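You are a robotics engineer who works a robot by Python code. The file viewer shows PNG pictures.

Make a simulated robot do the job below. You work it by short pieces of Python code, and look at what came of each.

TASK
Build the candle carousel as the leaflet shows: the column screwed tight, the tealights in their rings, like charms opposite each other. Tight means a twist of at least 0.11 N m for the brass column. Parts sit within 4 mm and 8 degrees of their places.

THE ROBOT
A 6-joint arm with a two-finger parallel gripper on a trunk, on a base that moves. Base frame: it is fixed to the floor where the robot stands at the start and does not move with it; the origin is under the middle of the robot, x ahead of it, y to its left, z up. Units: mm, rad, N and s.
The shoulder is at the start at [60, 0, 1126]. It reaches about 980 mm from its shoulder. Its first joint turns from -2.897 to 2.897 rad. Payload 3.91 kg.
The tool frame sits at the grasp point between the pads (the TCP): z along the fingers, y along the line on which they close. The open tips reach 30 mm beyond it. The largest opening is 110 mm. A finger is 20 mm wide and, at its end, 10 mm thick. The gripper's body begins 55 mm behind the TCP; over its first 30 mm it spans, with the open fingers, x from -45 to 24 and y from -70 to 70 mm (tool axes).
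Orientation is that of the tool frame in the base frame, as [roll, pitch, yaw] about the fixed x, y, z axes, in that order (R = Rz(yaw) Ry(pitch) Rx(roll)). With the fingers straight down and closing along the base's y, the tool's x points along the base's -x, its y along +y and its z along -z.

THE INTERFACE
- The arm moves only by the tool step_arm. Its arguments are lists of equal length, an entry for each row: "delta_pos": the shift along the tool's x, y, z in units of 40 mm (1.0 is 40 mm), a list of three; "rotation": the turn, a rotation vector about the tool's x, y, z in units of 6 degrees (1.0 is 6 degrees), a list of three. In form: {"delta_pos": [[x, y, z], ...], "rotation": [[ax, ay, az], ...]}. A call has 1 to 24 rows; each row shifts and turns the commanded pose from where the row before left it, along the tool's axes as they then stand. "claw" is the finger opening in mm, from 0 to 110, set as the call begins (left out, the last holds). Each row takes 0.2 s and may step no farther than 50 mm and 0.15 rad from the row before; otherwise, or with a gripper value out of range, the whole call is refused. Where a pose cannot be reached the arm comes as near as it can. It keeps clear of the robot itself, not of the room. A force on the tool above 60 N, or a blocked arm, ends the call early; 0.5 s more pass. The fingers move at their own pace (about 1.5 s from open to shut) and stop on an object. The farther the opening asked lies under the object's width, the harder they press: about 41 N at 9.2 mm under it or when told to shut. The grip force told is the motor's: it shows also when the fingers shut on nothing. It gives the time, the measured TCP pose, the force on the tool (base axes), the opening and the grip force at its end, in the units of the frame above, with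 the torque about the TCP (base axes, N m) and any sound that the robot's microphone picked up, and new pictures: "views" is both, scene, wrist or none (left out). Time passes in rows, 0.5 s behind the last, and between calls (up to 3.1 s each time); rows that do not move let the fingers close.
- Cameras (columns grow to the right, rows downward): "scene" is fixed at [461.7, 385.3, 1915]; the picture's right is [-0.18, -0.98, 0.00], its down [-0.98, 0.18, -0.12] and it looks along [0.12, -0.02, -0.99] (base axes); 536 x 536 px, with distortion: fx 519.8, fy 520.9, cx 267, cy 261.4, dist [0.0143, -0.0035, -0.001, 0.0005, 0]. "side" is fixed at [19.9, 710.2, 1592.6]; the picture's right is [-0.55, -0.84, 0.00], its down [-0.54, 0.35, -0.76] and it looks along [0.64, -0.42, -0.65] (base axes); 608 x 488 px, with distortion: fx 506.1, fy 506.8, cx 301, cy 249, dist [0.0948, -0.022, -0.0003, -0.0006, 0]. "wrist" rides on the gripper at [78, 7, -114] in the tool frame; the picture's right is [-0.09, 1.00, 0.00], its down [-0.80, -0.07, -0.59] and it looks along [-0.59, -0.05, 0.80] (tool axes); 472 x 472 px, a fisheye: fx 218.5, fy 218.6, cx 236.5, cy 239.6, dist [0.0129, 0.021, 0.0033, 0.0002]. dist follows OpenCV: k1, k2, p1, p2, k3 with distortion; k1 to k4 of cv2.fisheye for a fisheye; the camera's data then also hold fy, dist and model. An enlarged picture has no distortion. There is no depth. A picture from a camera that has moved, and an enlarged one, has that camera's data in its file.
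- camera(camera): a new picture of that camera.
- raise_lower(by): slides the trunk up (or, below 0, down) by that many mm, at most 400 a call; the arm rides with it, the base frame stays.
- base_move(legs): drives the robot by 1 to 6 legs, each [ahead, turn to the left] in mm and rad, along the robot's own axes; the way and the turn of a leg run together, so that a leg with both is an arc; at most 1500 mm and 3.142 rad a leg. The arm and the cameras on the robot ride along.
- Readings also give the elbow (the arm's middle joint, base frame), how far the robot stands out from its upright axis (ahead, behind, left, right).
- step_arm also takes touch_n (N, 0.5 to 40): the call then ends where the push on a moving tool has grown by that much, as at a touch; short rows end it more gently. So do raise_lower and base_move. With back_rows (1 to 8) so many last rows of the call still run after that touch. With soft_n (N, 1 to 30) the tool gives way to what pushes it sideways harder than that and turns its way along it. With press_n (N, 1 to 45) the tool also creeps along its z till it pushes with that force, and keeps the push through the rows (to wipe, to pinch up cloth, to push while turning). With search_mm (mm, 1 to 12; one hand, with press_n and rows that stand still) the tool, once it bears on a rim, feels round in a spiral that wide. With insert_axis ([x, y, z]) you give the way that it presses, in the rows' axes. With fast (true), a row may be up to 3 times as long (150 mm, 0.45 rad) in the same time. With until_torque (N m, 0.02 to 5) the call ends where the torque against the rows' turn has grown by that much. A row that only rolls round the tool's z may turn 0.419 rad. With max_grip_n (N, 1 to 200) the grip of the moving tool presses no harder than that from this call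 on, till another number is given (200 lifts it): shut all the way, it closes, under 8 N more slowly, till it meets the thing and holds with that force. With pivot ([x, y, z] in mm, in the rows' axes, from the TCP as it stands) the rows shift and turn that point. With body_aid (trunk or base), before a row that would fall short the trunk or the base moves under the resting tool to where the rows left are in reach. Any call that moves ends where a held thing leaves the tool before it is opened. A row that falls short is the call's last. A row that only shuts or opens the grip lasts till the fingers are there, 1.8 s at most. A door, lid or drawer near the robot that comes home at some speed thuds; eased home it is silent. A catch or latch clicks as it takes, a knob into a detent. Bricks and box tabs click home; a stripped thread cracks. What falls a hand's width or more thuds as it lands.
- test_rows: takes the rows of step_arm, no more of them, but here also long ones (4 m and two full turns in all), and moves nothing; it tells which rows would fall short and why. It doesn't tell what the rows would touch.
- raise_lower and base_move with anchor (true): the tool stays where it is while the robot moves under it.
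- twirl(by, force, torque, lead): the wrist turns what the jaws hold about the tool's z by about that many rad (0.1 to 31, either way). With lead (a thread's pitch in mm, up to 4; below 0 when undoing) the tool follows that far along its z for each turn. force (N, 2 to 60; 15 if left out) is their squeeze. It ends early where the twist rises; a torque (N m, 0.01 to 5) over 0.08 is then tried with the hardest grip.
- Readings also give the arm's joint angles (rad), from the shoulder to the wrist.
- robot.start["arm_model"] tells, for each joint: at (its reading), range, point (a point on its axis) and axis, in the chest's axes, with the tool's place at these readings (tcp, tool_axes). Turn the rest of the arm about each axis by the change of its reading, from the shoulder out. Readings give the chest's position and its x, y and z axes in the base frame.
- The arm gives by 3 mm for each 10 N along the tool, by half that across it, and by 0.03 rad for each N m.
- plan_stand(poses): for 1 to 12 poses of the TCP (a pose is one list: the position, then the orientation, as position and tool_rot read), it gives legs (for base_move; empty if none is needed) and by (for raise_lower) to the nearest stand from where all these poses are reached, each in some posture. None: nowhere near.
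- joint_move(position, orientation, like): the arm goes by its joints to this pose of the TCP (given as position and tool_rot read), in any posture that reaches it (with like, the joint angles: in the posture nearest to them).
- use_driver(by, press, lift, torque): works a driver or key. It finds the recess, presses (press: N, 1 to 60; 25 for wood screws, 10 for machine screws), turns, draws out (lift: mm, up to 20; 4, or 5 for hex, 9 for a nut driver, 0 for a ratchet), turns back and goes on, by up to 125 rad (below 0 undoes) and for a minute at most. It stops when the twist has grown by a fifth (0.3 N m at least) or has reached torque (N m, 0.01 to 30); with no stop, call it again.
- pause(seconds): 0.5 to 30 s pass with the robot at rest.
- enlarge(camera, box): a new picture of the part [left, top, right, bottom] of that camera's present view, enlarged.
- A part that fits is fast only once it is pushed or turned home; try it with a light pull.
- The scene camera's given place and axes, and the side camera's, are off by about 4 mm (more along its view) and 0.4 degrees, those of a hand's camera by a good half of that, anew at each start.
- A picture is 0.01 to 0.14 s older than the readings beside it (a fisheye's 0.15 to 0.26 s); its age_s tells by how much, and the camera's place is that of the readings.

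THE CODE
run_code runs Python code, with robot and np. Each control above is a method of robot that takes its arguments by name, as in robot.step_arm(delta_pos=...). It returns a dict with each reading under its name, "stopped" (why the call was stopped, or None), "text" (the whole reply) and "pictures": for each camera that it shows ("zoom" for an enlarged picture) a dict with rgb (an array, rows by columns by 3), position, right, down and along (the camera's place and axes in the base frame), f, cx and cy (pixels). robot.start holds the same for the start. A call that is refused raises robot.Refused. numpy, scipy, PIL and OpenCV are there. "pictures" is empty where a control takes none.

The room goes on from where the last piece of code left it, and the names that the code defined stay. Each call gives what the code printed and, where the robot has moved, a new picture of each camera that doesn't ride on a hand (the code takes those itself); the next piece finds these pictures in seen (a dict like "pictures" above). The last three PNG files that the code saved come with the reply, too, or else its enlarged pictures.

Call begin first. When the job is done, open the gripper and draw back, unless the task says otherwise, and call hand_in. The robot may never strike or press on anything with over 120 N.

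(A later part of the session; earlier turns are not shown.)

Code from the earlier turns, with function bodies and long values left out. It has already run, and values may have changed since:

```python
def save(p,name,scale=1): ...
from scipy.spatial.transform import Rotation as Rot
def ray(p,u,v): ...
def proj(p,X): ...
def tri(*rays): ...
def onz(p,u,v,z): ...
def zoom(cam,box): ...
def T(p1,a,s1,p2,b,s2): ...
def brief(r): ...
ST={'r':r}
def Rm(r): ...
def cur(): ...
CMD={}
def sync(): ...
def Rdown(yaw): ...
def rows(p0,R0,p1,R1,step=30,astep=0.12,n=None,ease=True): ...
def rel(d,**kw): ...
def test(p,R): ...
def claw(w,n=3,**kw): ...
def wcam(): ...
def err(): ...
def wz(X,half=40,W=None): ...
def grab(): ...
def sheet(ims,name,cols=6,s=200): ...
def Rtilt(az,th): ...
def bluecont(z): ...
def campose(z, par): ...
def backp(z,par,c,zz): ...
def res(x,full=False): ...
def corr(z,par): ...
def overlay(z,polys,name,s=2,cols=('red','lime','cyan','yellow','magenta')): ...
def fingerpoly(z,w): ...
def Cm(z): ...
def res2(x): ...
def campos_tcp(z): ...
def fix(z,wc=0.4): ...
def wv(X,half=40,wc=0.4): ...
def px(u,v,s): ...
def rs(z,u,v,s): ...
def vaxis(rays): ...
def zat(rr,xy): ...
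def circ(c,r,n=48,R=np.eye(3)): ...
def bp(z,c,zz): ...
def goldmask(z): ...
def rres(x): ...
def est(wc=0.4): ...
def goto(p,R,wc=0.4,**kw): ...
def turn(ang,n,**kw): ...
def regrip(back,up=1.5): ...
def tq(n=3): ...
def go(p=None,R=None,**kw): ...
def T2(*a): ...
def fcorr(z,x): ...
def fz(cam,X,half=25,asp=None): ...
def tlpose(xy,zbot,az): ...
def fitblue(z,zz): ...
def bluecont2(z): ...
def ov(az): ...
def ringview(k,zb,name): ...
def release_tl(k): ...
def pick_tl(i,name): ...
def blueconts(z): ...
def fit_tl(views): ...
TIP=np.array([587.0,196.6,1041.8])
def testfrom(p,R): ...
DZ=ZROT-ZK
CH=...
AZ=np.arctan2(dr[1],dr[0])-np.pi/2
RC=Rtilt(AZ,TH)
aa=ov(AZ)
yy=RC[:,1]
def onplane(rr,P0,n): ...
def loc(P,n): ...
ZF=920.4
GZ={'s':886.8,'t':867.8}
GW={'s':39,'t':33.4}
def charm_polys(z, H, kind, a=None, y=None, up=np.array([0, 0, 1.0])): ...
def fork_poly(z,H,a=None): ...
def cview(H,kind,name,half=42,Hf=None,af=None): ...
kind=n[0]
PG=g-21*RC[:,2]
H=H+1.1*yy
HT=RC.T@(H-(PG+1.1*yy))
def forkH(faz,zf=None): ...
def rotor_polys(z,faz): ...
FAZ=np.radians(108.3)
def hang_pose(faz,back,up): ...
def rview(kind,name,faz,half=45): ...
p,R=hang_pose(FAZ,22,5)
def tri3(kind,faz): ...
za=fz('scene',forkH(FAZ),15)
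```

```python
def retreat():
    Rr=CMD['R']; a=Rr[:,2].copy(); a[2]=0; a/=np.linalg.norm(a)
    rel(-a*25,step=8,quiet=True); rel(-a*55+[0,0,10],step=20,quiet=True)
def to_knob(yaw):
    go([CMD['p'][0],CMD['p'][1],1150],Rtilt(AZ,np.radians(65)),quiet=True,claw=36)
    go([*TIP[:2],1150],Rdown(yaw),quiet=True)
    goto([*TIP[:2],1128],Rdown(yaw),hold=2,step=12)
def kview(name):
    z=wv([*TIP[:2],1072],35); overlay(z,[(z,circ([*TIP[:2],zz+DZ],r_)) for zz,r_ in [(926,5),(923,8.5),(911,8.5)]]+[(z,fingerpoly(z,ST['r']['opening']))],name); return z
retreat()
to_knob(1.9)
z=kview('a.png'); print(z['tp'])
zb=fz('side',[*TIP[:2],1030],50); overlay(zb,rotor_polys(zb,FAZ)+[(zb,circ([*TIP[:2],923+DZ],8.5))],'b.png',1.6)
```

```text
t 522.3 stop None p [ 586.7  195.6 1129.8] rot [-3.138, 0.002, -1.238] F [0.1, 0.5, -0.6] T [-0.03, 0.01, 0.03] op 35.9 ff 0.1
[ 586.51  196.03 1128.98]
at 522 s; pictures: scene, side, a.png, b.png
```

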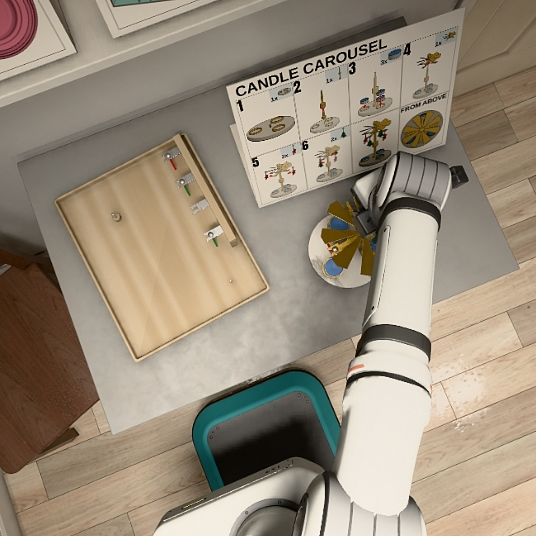

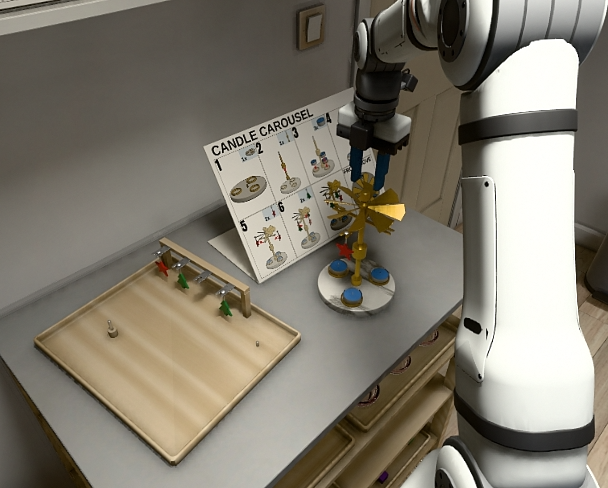

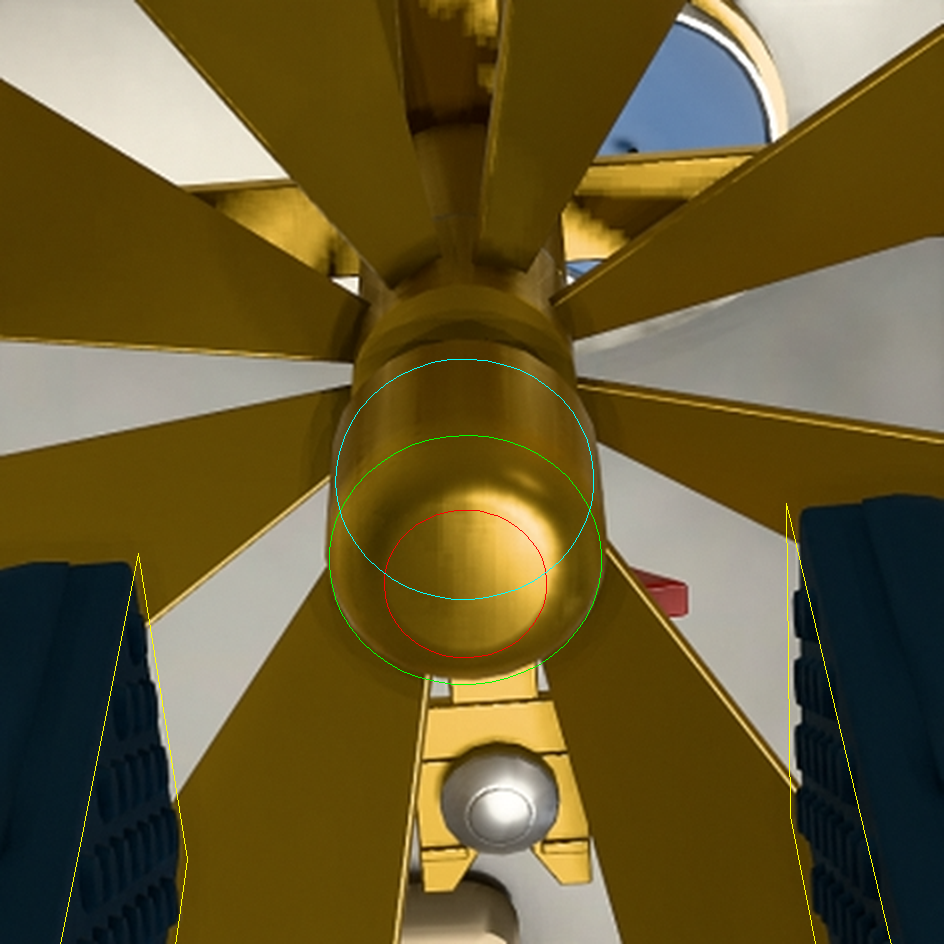

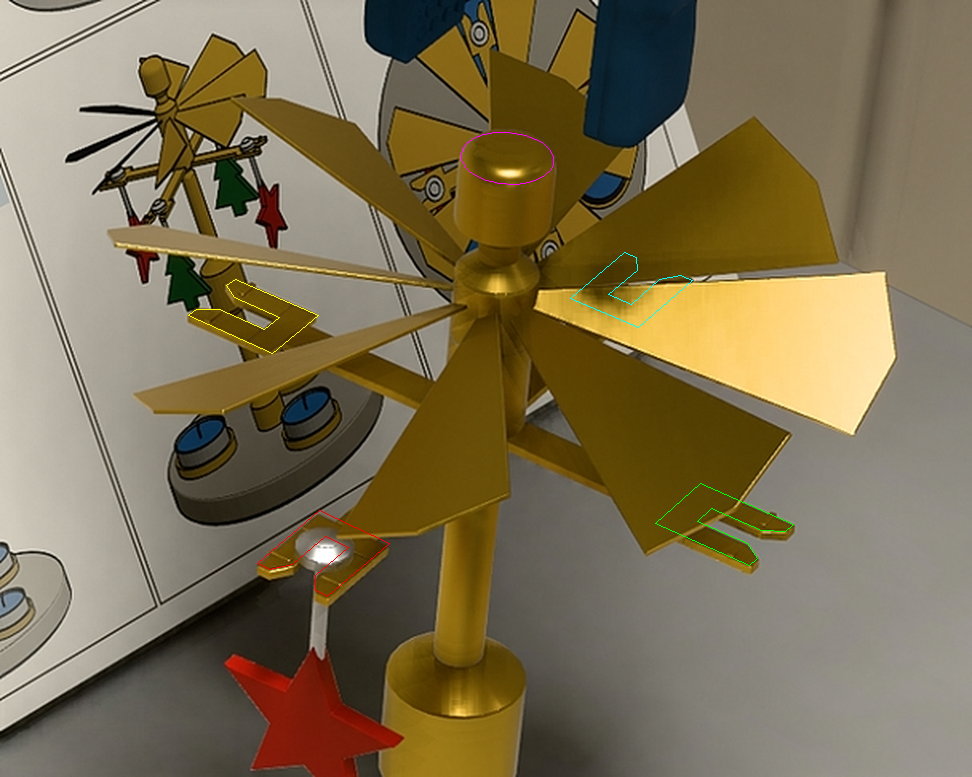

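```python
def spin(ang,n=24,**kw):
    s=np.linspace(0,1,n+1); s=3*s**2-2*s**3
    r=robot.step_arm(delta_pos=[[0,0,0]]*n,rotation=[[0,0,float(d*ang/np.radians(6))] for d in np.diff(s)],**kw); ST['r']=r; brief(r)
    CMD['R']=CMD['R']@Rot.from_rotvec([0,0,ang]).as_matrix(); return r
def turn_rotor(ang,yaw):
    r=goto([*TIP[:2],1098],Rdown(yaw),step=12,touch_n=3)
    if r['stopped']: raise RuntimeError('touch')
    claw(0,n=8,max_grip_n=6)
    spin(ang/2,n=18); spin(ang/2,n=18)
    r=robot.pause(seconds=1.5); brief(r)
    claw(36,n=4)
    rel([0,0,50],step=15,hold=1)
turn_rotor(np.pi,1.9)
zb=fz('side',[*TIP[:2],1030],50); overlay(zb,rotor_polys(zb,FAZ),'b.png',1.6)
```

```text
t 524.0 stop None p [ 586.5  195.1 1097.5] rot [3.14, -0.005, -1.237] F [0.0, 0.3, 0.2] T [0.03, -0.04, 0.0] op 35.9 ff 0.1
t 527.8 stop None p [ 585.   197.5 1098.2] rot [3.14, -0.005, -1.237] F [-0.2, 0.2, 0.2] T [-0.01, -0.03, 0.0] op 17.4 ff 4.8
t 531.7 stop None p [ 585.4  197.2 1098.2] rot [-3.14, -0.001, -2.812] F [0.3, 0.1, 0.3] T [0.01, 0.03, -0.02] op 17.4 ff 5.5
t 535.6 stop None p [ 586.6  196.1 1098. ] rot [3.141, -0.002, 1.903] F [1.0, 0.6, 0.7] T [0.09, -0.03, 0.0] op 17.4 ff 4.8
t 537.1 stop None p [ 586.6  196.  1098. ] rot [3.141, -0.001, 1.905] F [0.2, 0.8, 0.1] T [0.0, -0.04, 0.03] op 17.4 ff 5.0
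t 538.5 stop None p [ 586.7  196.  1097.8] rot [3.141, -0.001, 1.905] F [0.0, 1.3, -0.1] T [0.01, 0.0, 0.01] op 36.2 ff 0.0
t 539.9 stop None p [ 586.6  195.8 1148.9] rot [3.141, -0.001, 1.905] F [0.5, 1.0, -0.2] T [0.01, 0.02, -0.01] op 36.2 ff 0.0
at 540 s; pictures: scene, side, b.png
```

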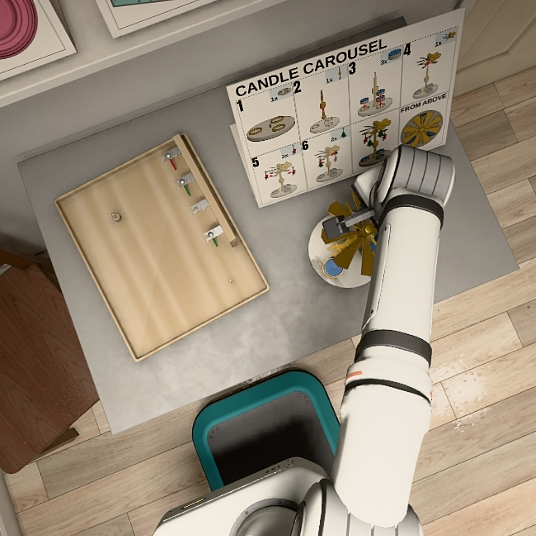

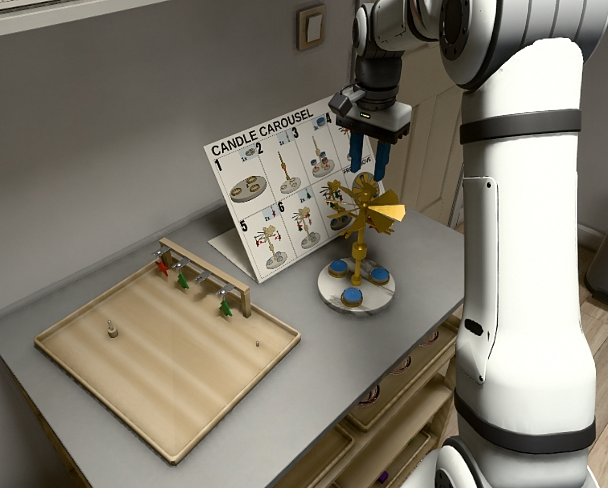

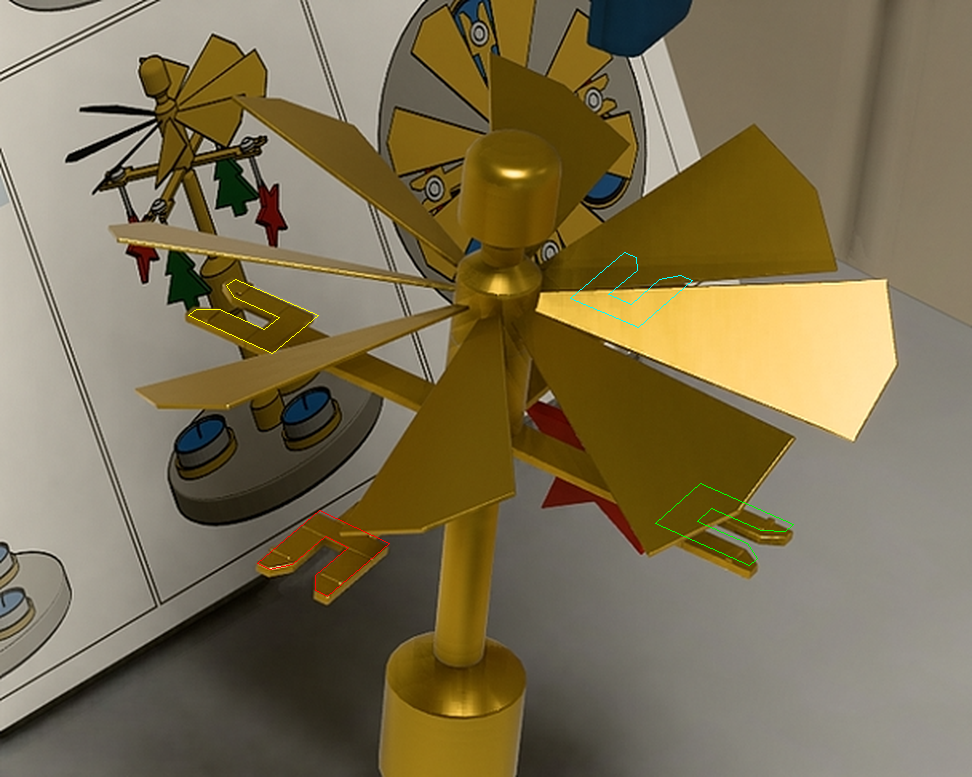

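```python
def approach(n):
    global H,PG,kind
    kind=n[0]
    H=np.array([*CH[n],ZF])+0.5*yy; g=np.array([H[0],H[1],GZ[kind]]); PG=g-21*RC[:,2]
    go([620,400,1150],Rdown(0.5),quiet=True)
    go([660,520,1100],Rdown(1.6),quiet=True)
    q=PG-60*RC[:,2]
    print(test(q+[0,0,50],RC),test(PG,RC))
    go(q+[0,0,50],RC,claw=GW[kind]+12,quiet=True)
    go(q,RC,quiet=True,step=20)
    r=goto(PG-22*RC[:,2],RC,step=15,hold=2,touch_n=3)
    if r['stopped']: raise RuntimeError('touch')
    z=cview(H,kind,'a.png')
    r=goto(PG,RC,step=8,hold=2,touch_n=3)
    z=cview(H,kind,'b.png'); print(z['tp']-PG, (z['tp']-PG)@yy)
    overlay(z,charm_polys(z,z['tp']+z['tR']@(RC.T@(H-PG)),kind),'c.png')
approach('s1')
```

```text
every row is in reach every row is in reach
t 553.8 stop None p [812.8 557.3 907.4] rot [-3.141, -1.046, -1.242] F [0.4, 0.2, 0.9] T [-0.01, 0.02, -0.01] op 51.1 ff 0.1
t 555.5 stop None p [819.8 537.8 898.1] rot [-3.141, -1.046, -1.242] F [0.3, 0.0, -0.2] T [0.02, 0.0, -0.02] op 51.1 ff 0.0
[-0.02 -0.25  0.18] 0.09940369398002041
at 556 s; pictures: scene, side, a.png, b.png, c.png
```

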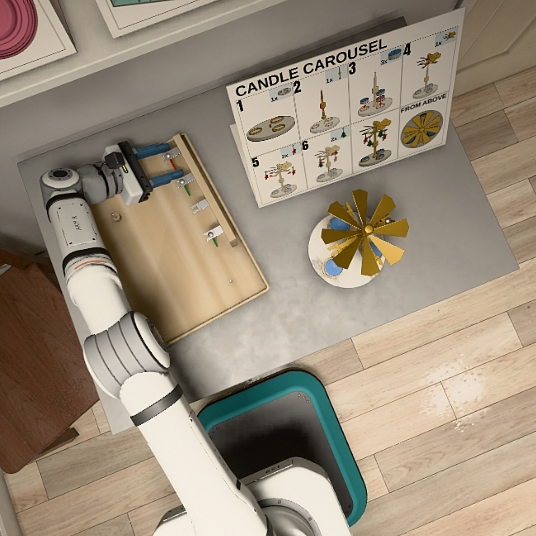

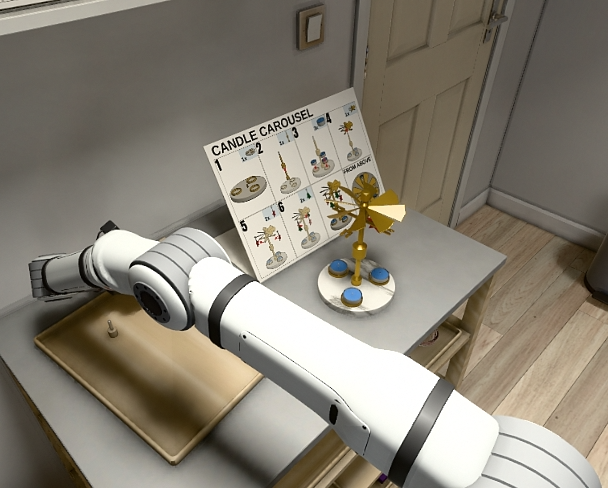

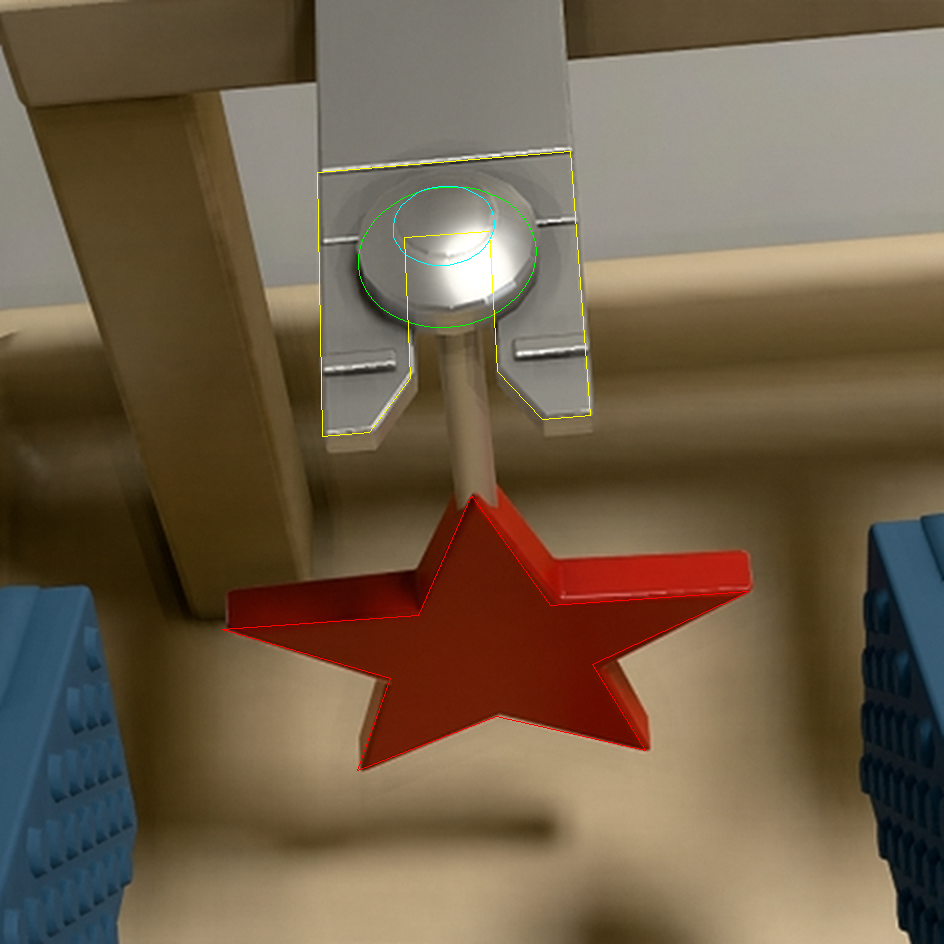

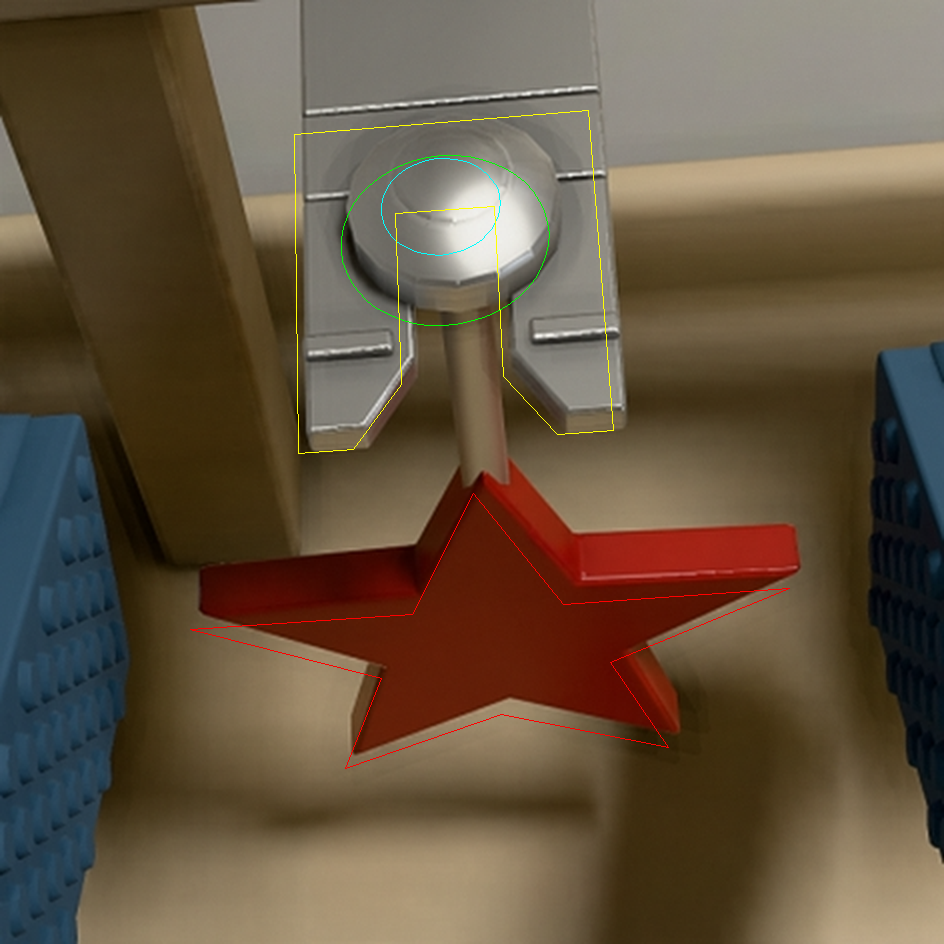

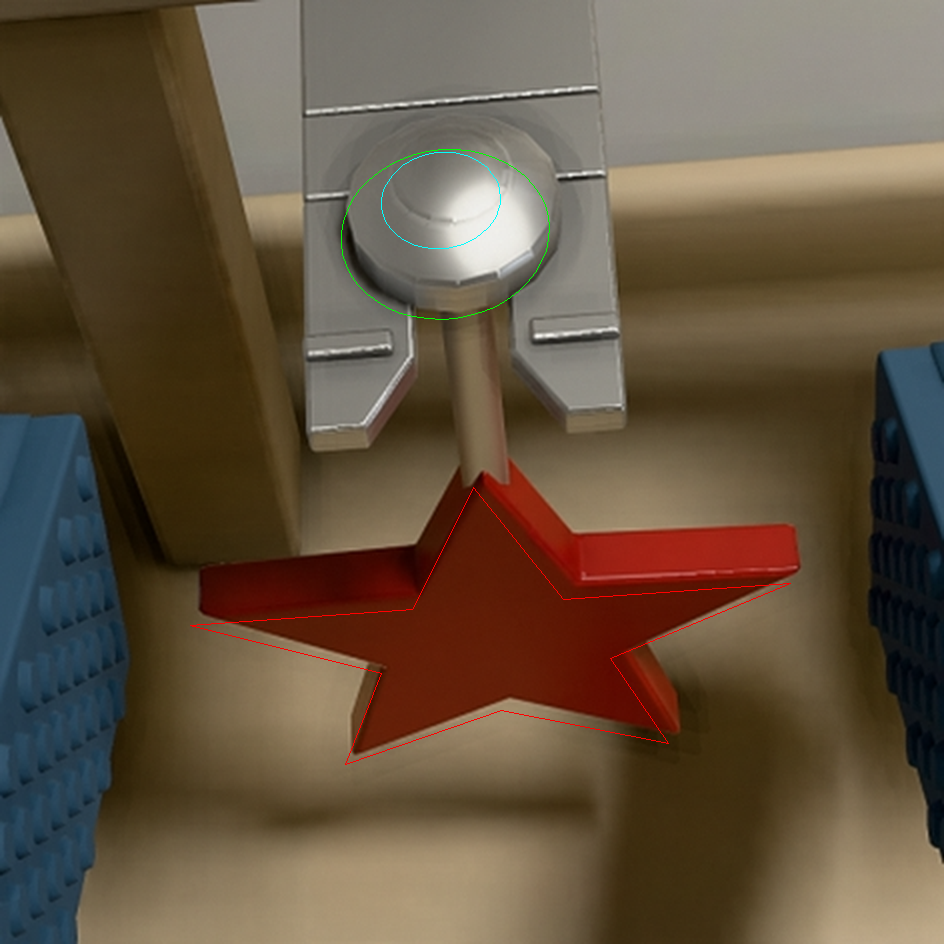

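```python
def take(dy,da,dz=0):
    global HT
    HT=RC.T@(H-PG)
    rel(dy*yy+da*aa+[0,0,dz],hold=1,quiet=True)
    r=claw(0,n=8,max_grip_n=8)
    rel([0,0,4.7],step=2,hold=2)
    z=wv(CMD['p']+RC@HT+[0,0,-22],42); overlay(z,charm_polys(z,z['tp']+z['tR']@HT,kind),'a.png')
def pullout():
    r=rel(-aa*24,step=6,hold=1,touch_n=3)
    if r['stopped']: raise RuntimeError('touch')
    rel(-aa*10+[0,0,60],step=20,hold=1)
    z=wv(CMD['p']+RC@HT+[0,0,-22],42); overlay(z,charm_polys(z,z['tp']+z['tR']@HT,kind),'b.png')
take(0.6,0.9,0.3)
pullout()
za=fz('scene',[*TIP[:2],1030],48); overlay(za,rotor_polys(za,FAZ),'c.png',1.8)
```

```text
t 558.9 stop None p [819.8 538.6 897.3] rot [-3.128, -1.051, -1.255] F [0.4, -0.1, 1.5] T [-0.04, 0.0, 0.0] op 39.0 ff 4.9
t 560.2 stop None p [818.4 538.  901.4] rot [-3.128, -1.051, -1.254] F [-0.3, 1.0, -0.3] T [-0.02, 0.02, 0.0] op 39.0 ff 5.2
t 562.2 stop None p [811.2 561.1 900.9] rot [-3.128, -1.049, -1.256] F [0.6, -0.1, -0.4] T [0.03, 0.0, -0.03] op 39.0 ff 5.3
t 563.5 stop None p [807.9 569.7 962.4] rot [-3.128, -1.05, -1.255] F [0.3, 0.2, -0.4] T [0.01, 0.0, -0.01] op 39.0 ff 5.2
at 564 s; pictures: scene, side, a.png, b.png, c.png
```

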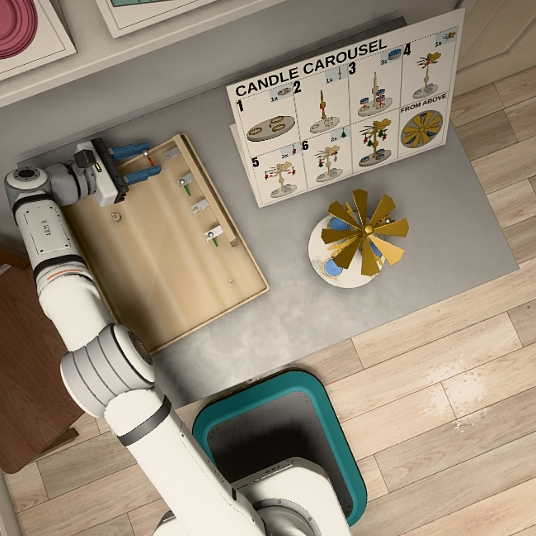

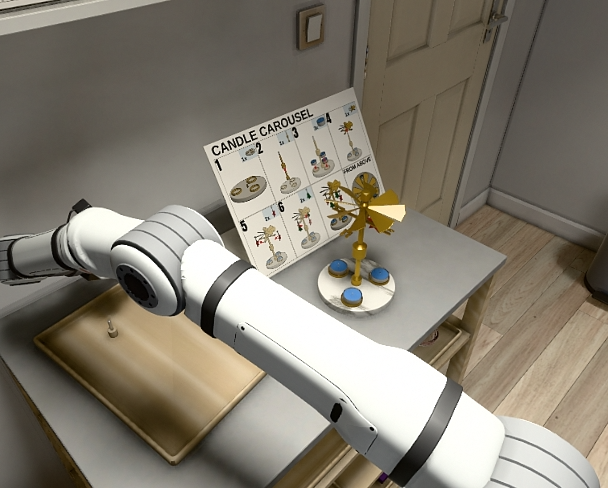

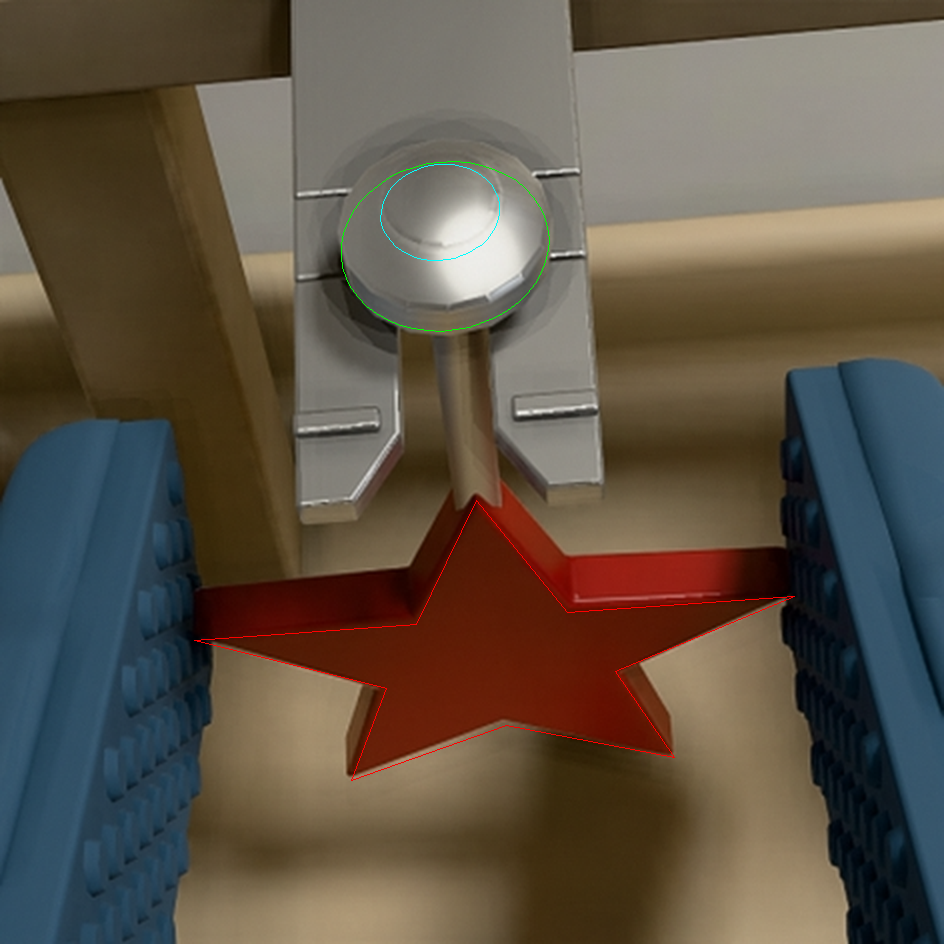

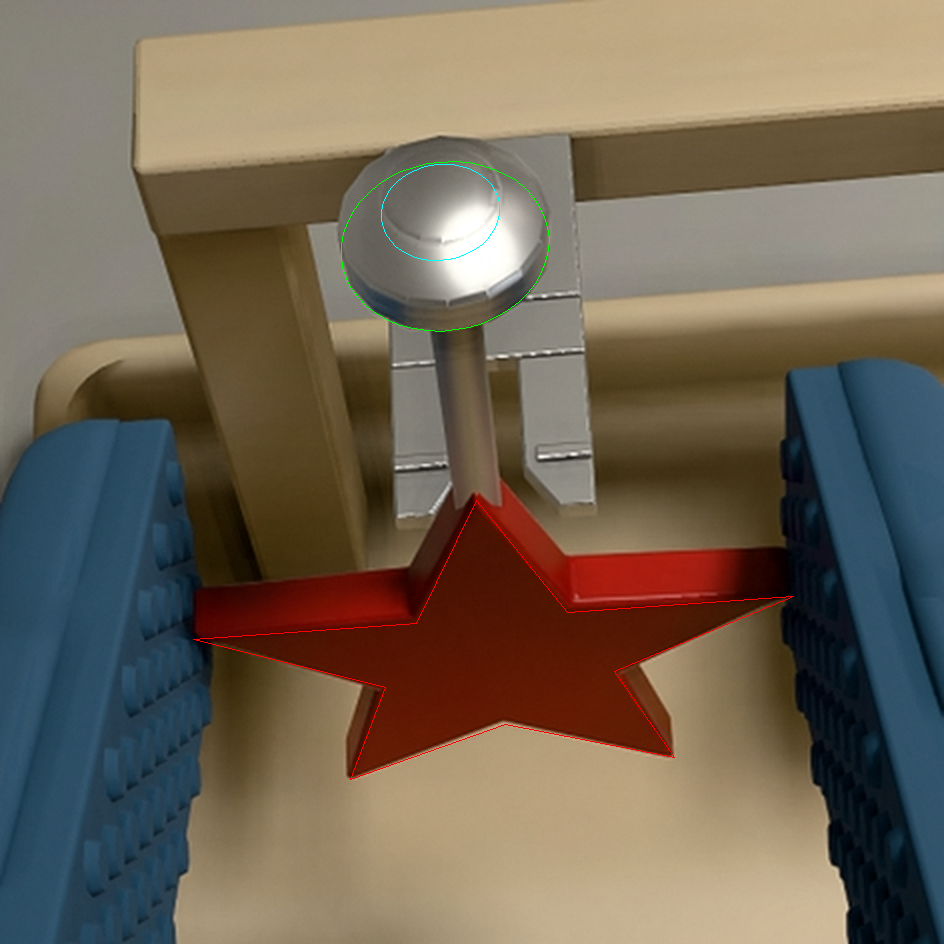

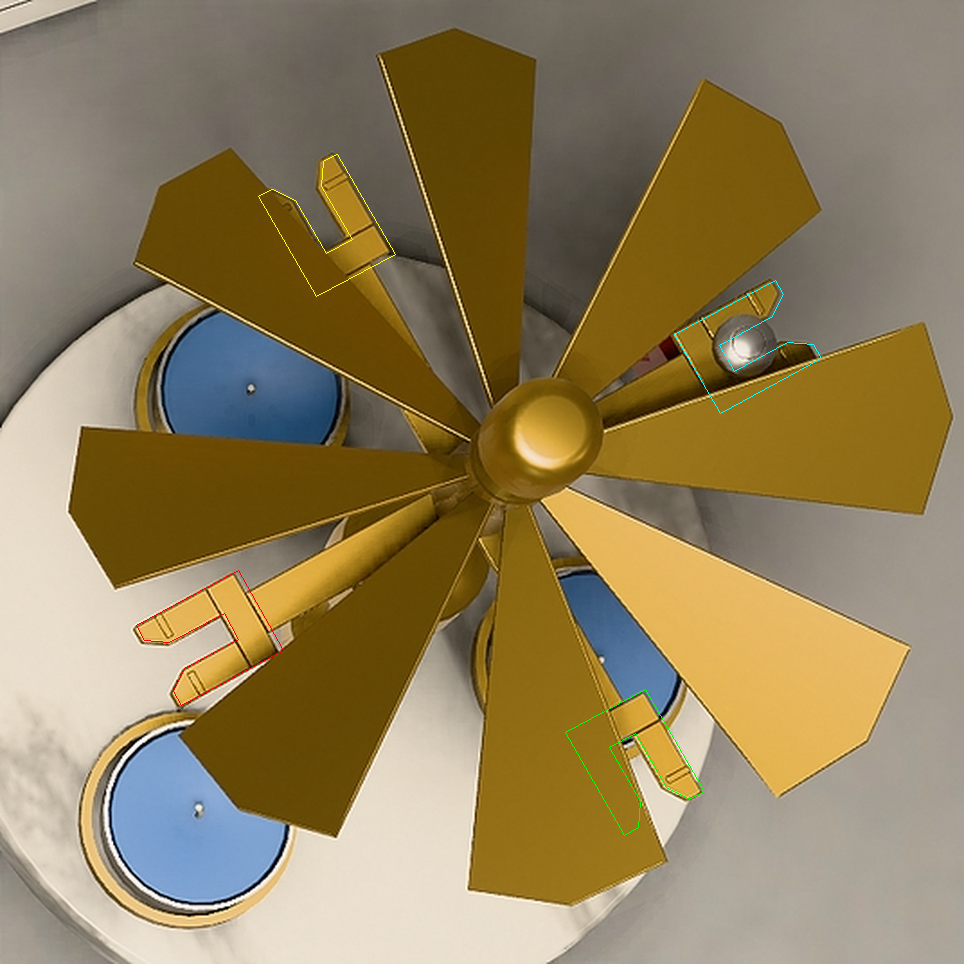

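```python
ZRF=1021.5
def bring():
    global R
    go([680,540,1010],step=25,quiet=True)
    p,R=hang_pose(FAZ,70,5)
    go(p,R,step=25,quiet=True)
    p,R=hang_pose(FAZ,30,5); goto(p,R,step=12,quiet=True)
    p,R=hang_pose(FAZ,16,5); goto(p,R,step=6,hold=2)
    tri3(kind,FAZ)
bring()
```

```text
t 571.9 stop None p [ 559.8  278.9 1004.5] rot [-3.142, -1.051, -1.25] F [-0.2, -0.1, -0.1] T [-0.01, 0.03, -0.01] op 39.0 ff 5.3
head rel fork: out 16.44 right -0.07 up 5.50
at 572 s; pictures: scene, side, a.png, b.png, c.png
```

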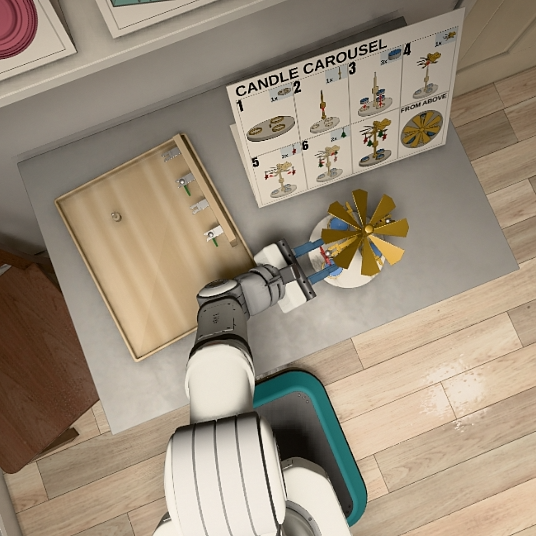

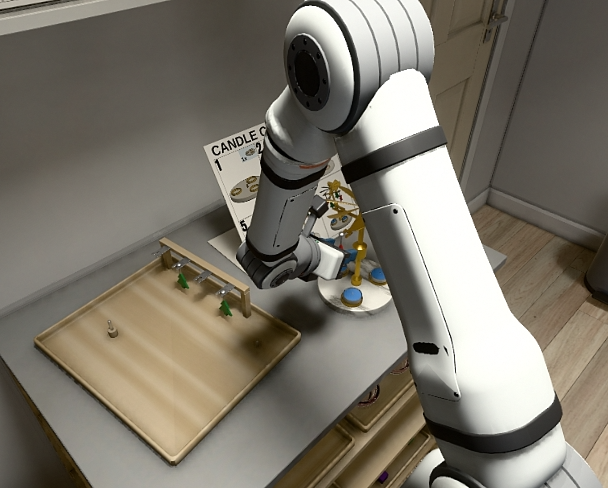

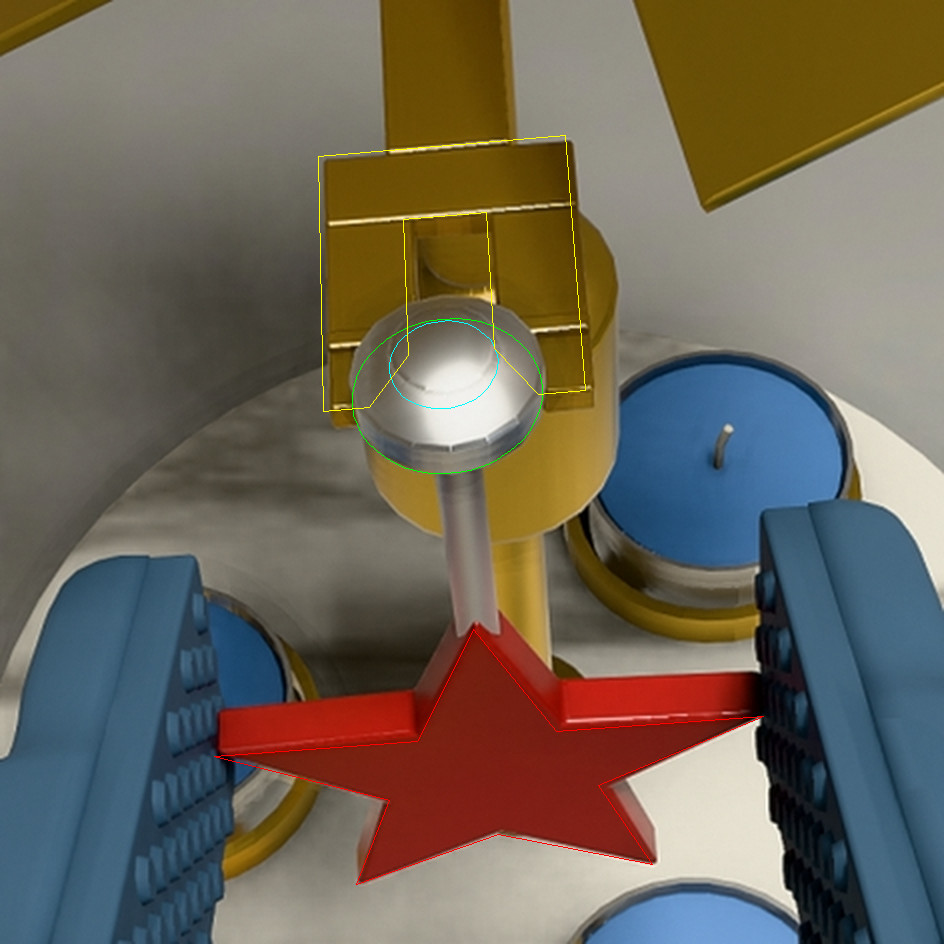

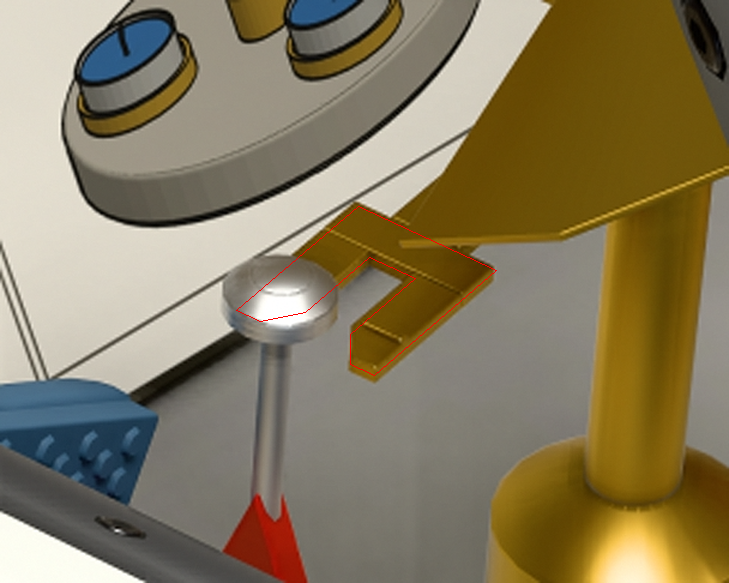

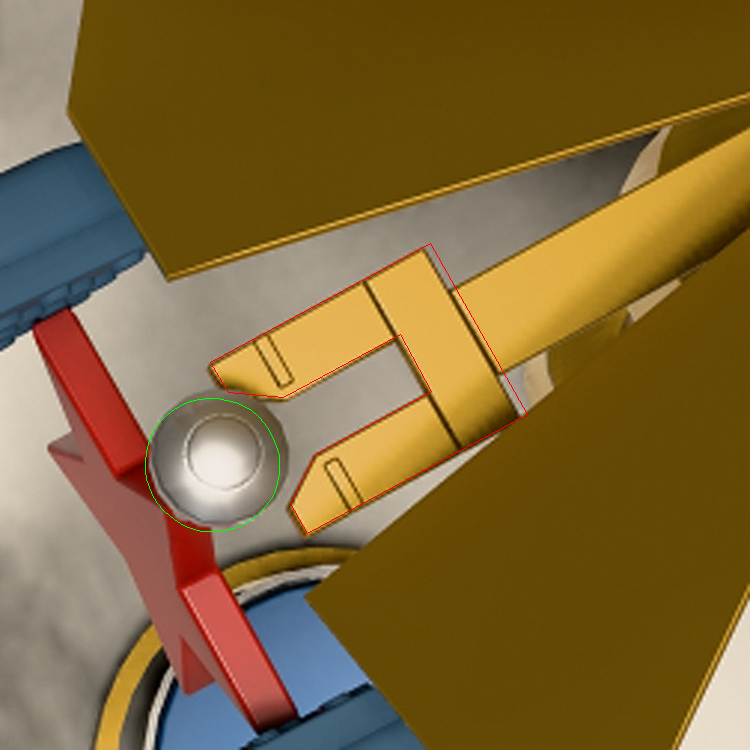

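```python
rel(0.5*R[:,1]-ov(FAZ)*3,step=3,quiet=True)
rel(-ov(FAZ)*12.6,step=3,hold=1,touch_n=3)
rel([0,0,-3.5],step=2,hold=2)
tri3(kind,FAZ)
```

```text
t 574.5 stop None p [ 565.   265.1 1004.7] rot [-3.142, -1.051, -1.25] F [-0.4, -0.3, -0.6] T [0.05, -0.01, -0.02] op 39.0 ff 5.3
t 575.6 stop None p [564.6 263.7 999.6] rot [-3.142, -1.051, -1.25] F [-0.4, -0.2, 1.1] T [0.0, -0.01, 0.01] op 39.0 ff 4.9
head rel fork: out 0.62 right 0.40 up 1.22
at 576 s; pictures: scene, side, a.png, b.png, c.png
```

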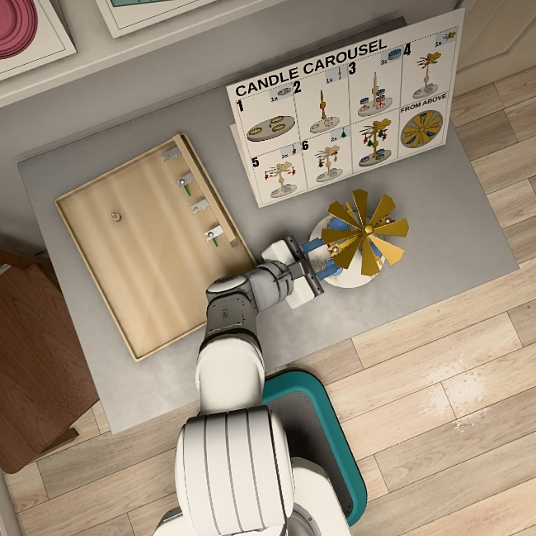

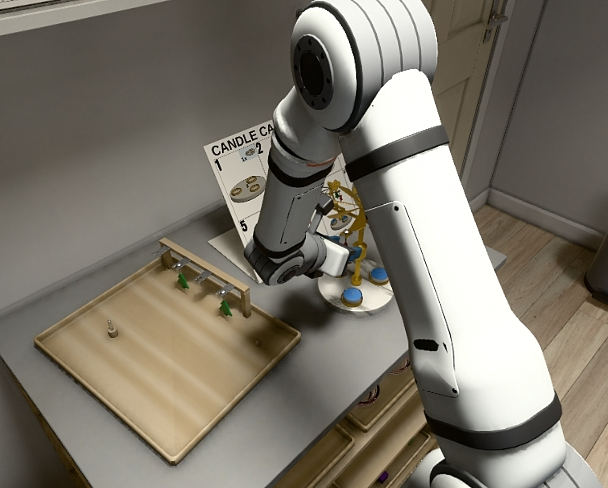

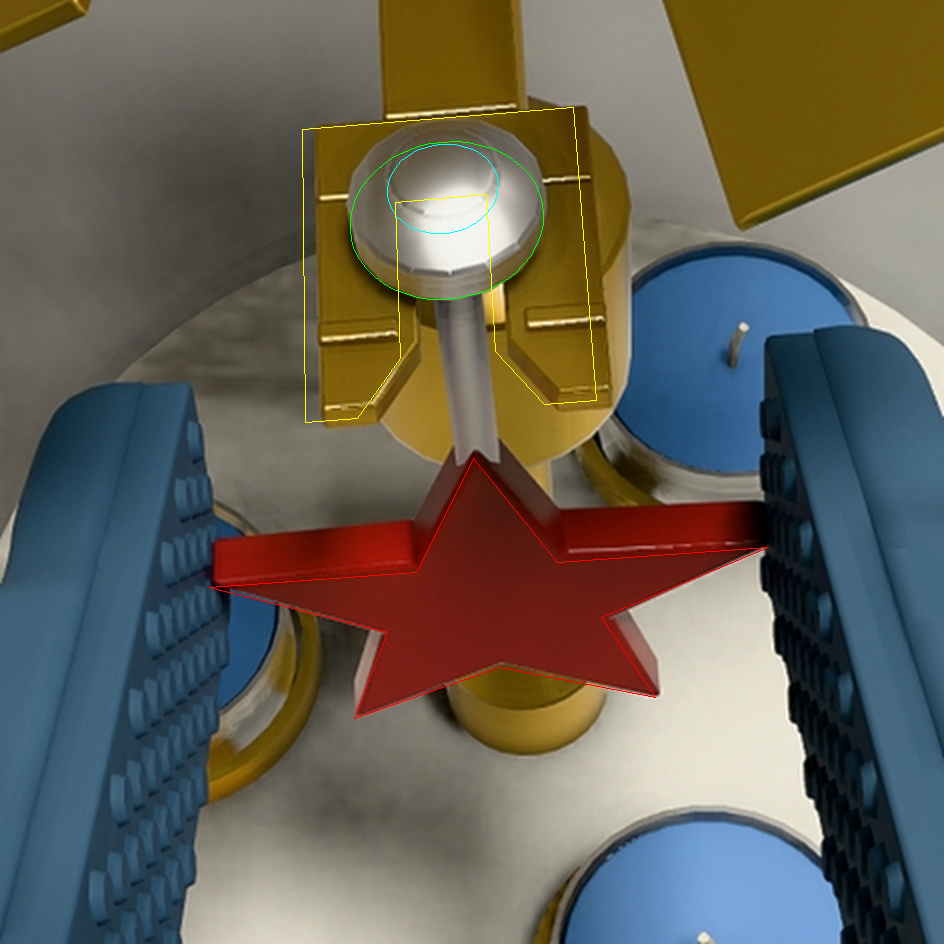

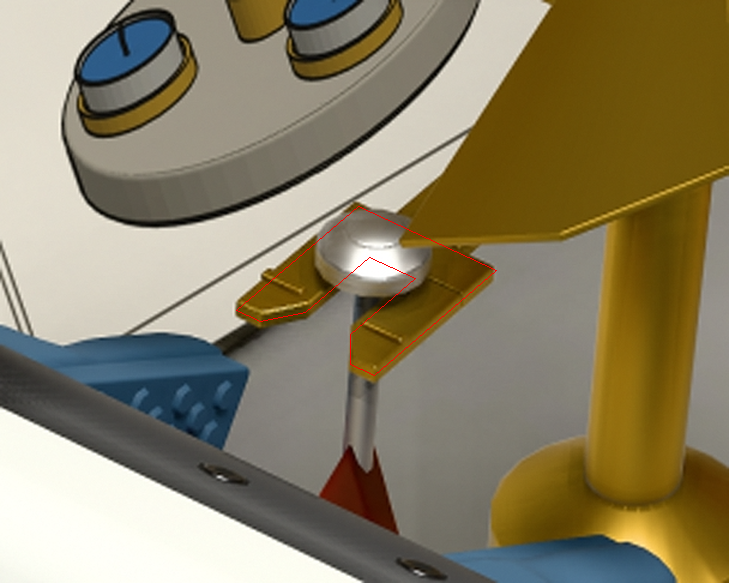

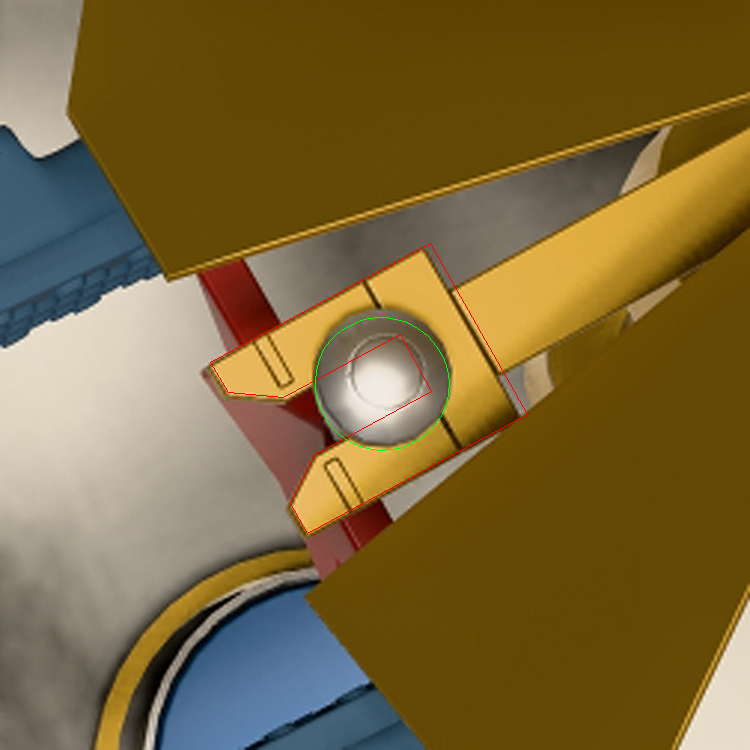

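```python
rel(0.3*R[:,1]+[0,0,-0.6],hold=1,quiet=True)
claw(GW[kind]+12,n=5)
z=rview(kind,'a.png',FAZ)
retreat()
za=fz('scene',[*TIP[:2],1030],48); overlay(za,rotor_polys(za,FAZ),'b.png',1.8)
to_knob(1.9)
z=kview('c.png'); print(z['tp'])
```

```text
t 577.6 stop None p [564.6 264.2 999.9] rot [-3.142, -1.051, -1.248] F [-0.4, -0.7, -0.4] T [-0.01, 0.03, 0.0] op 51.6 ff 0.0
head rel fork: out 1.05 right 0.49 up 1.55
t 585.3 stop None p [ 586.   196.4 1129.2] rot [3.141, 0.001, -1.237] F [0.5, 0.5, 0.2] T [0.04, -0.05, 0.01] op 35.6 ff 0.0
[ 586.98  196.77 1128.59]
at 585 s; pictures: scene, side, a.png, b.png, c.png
```

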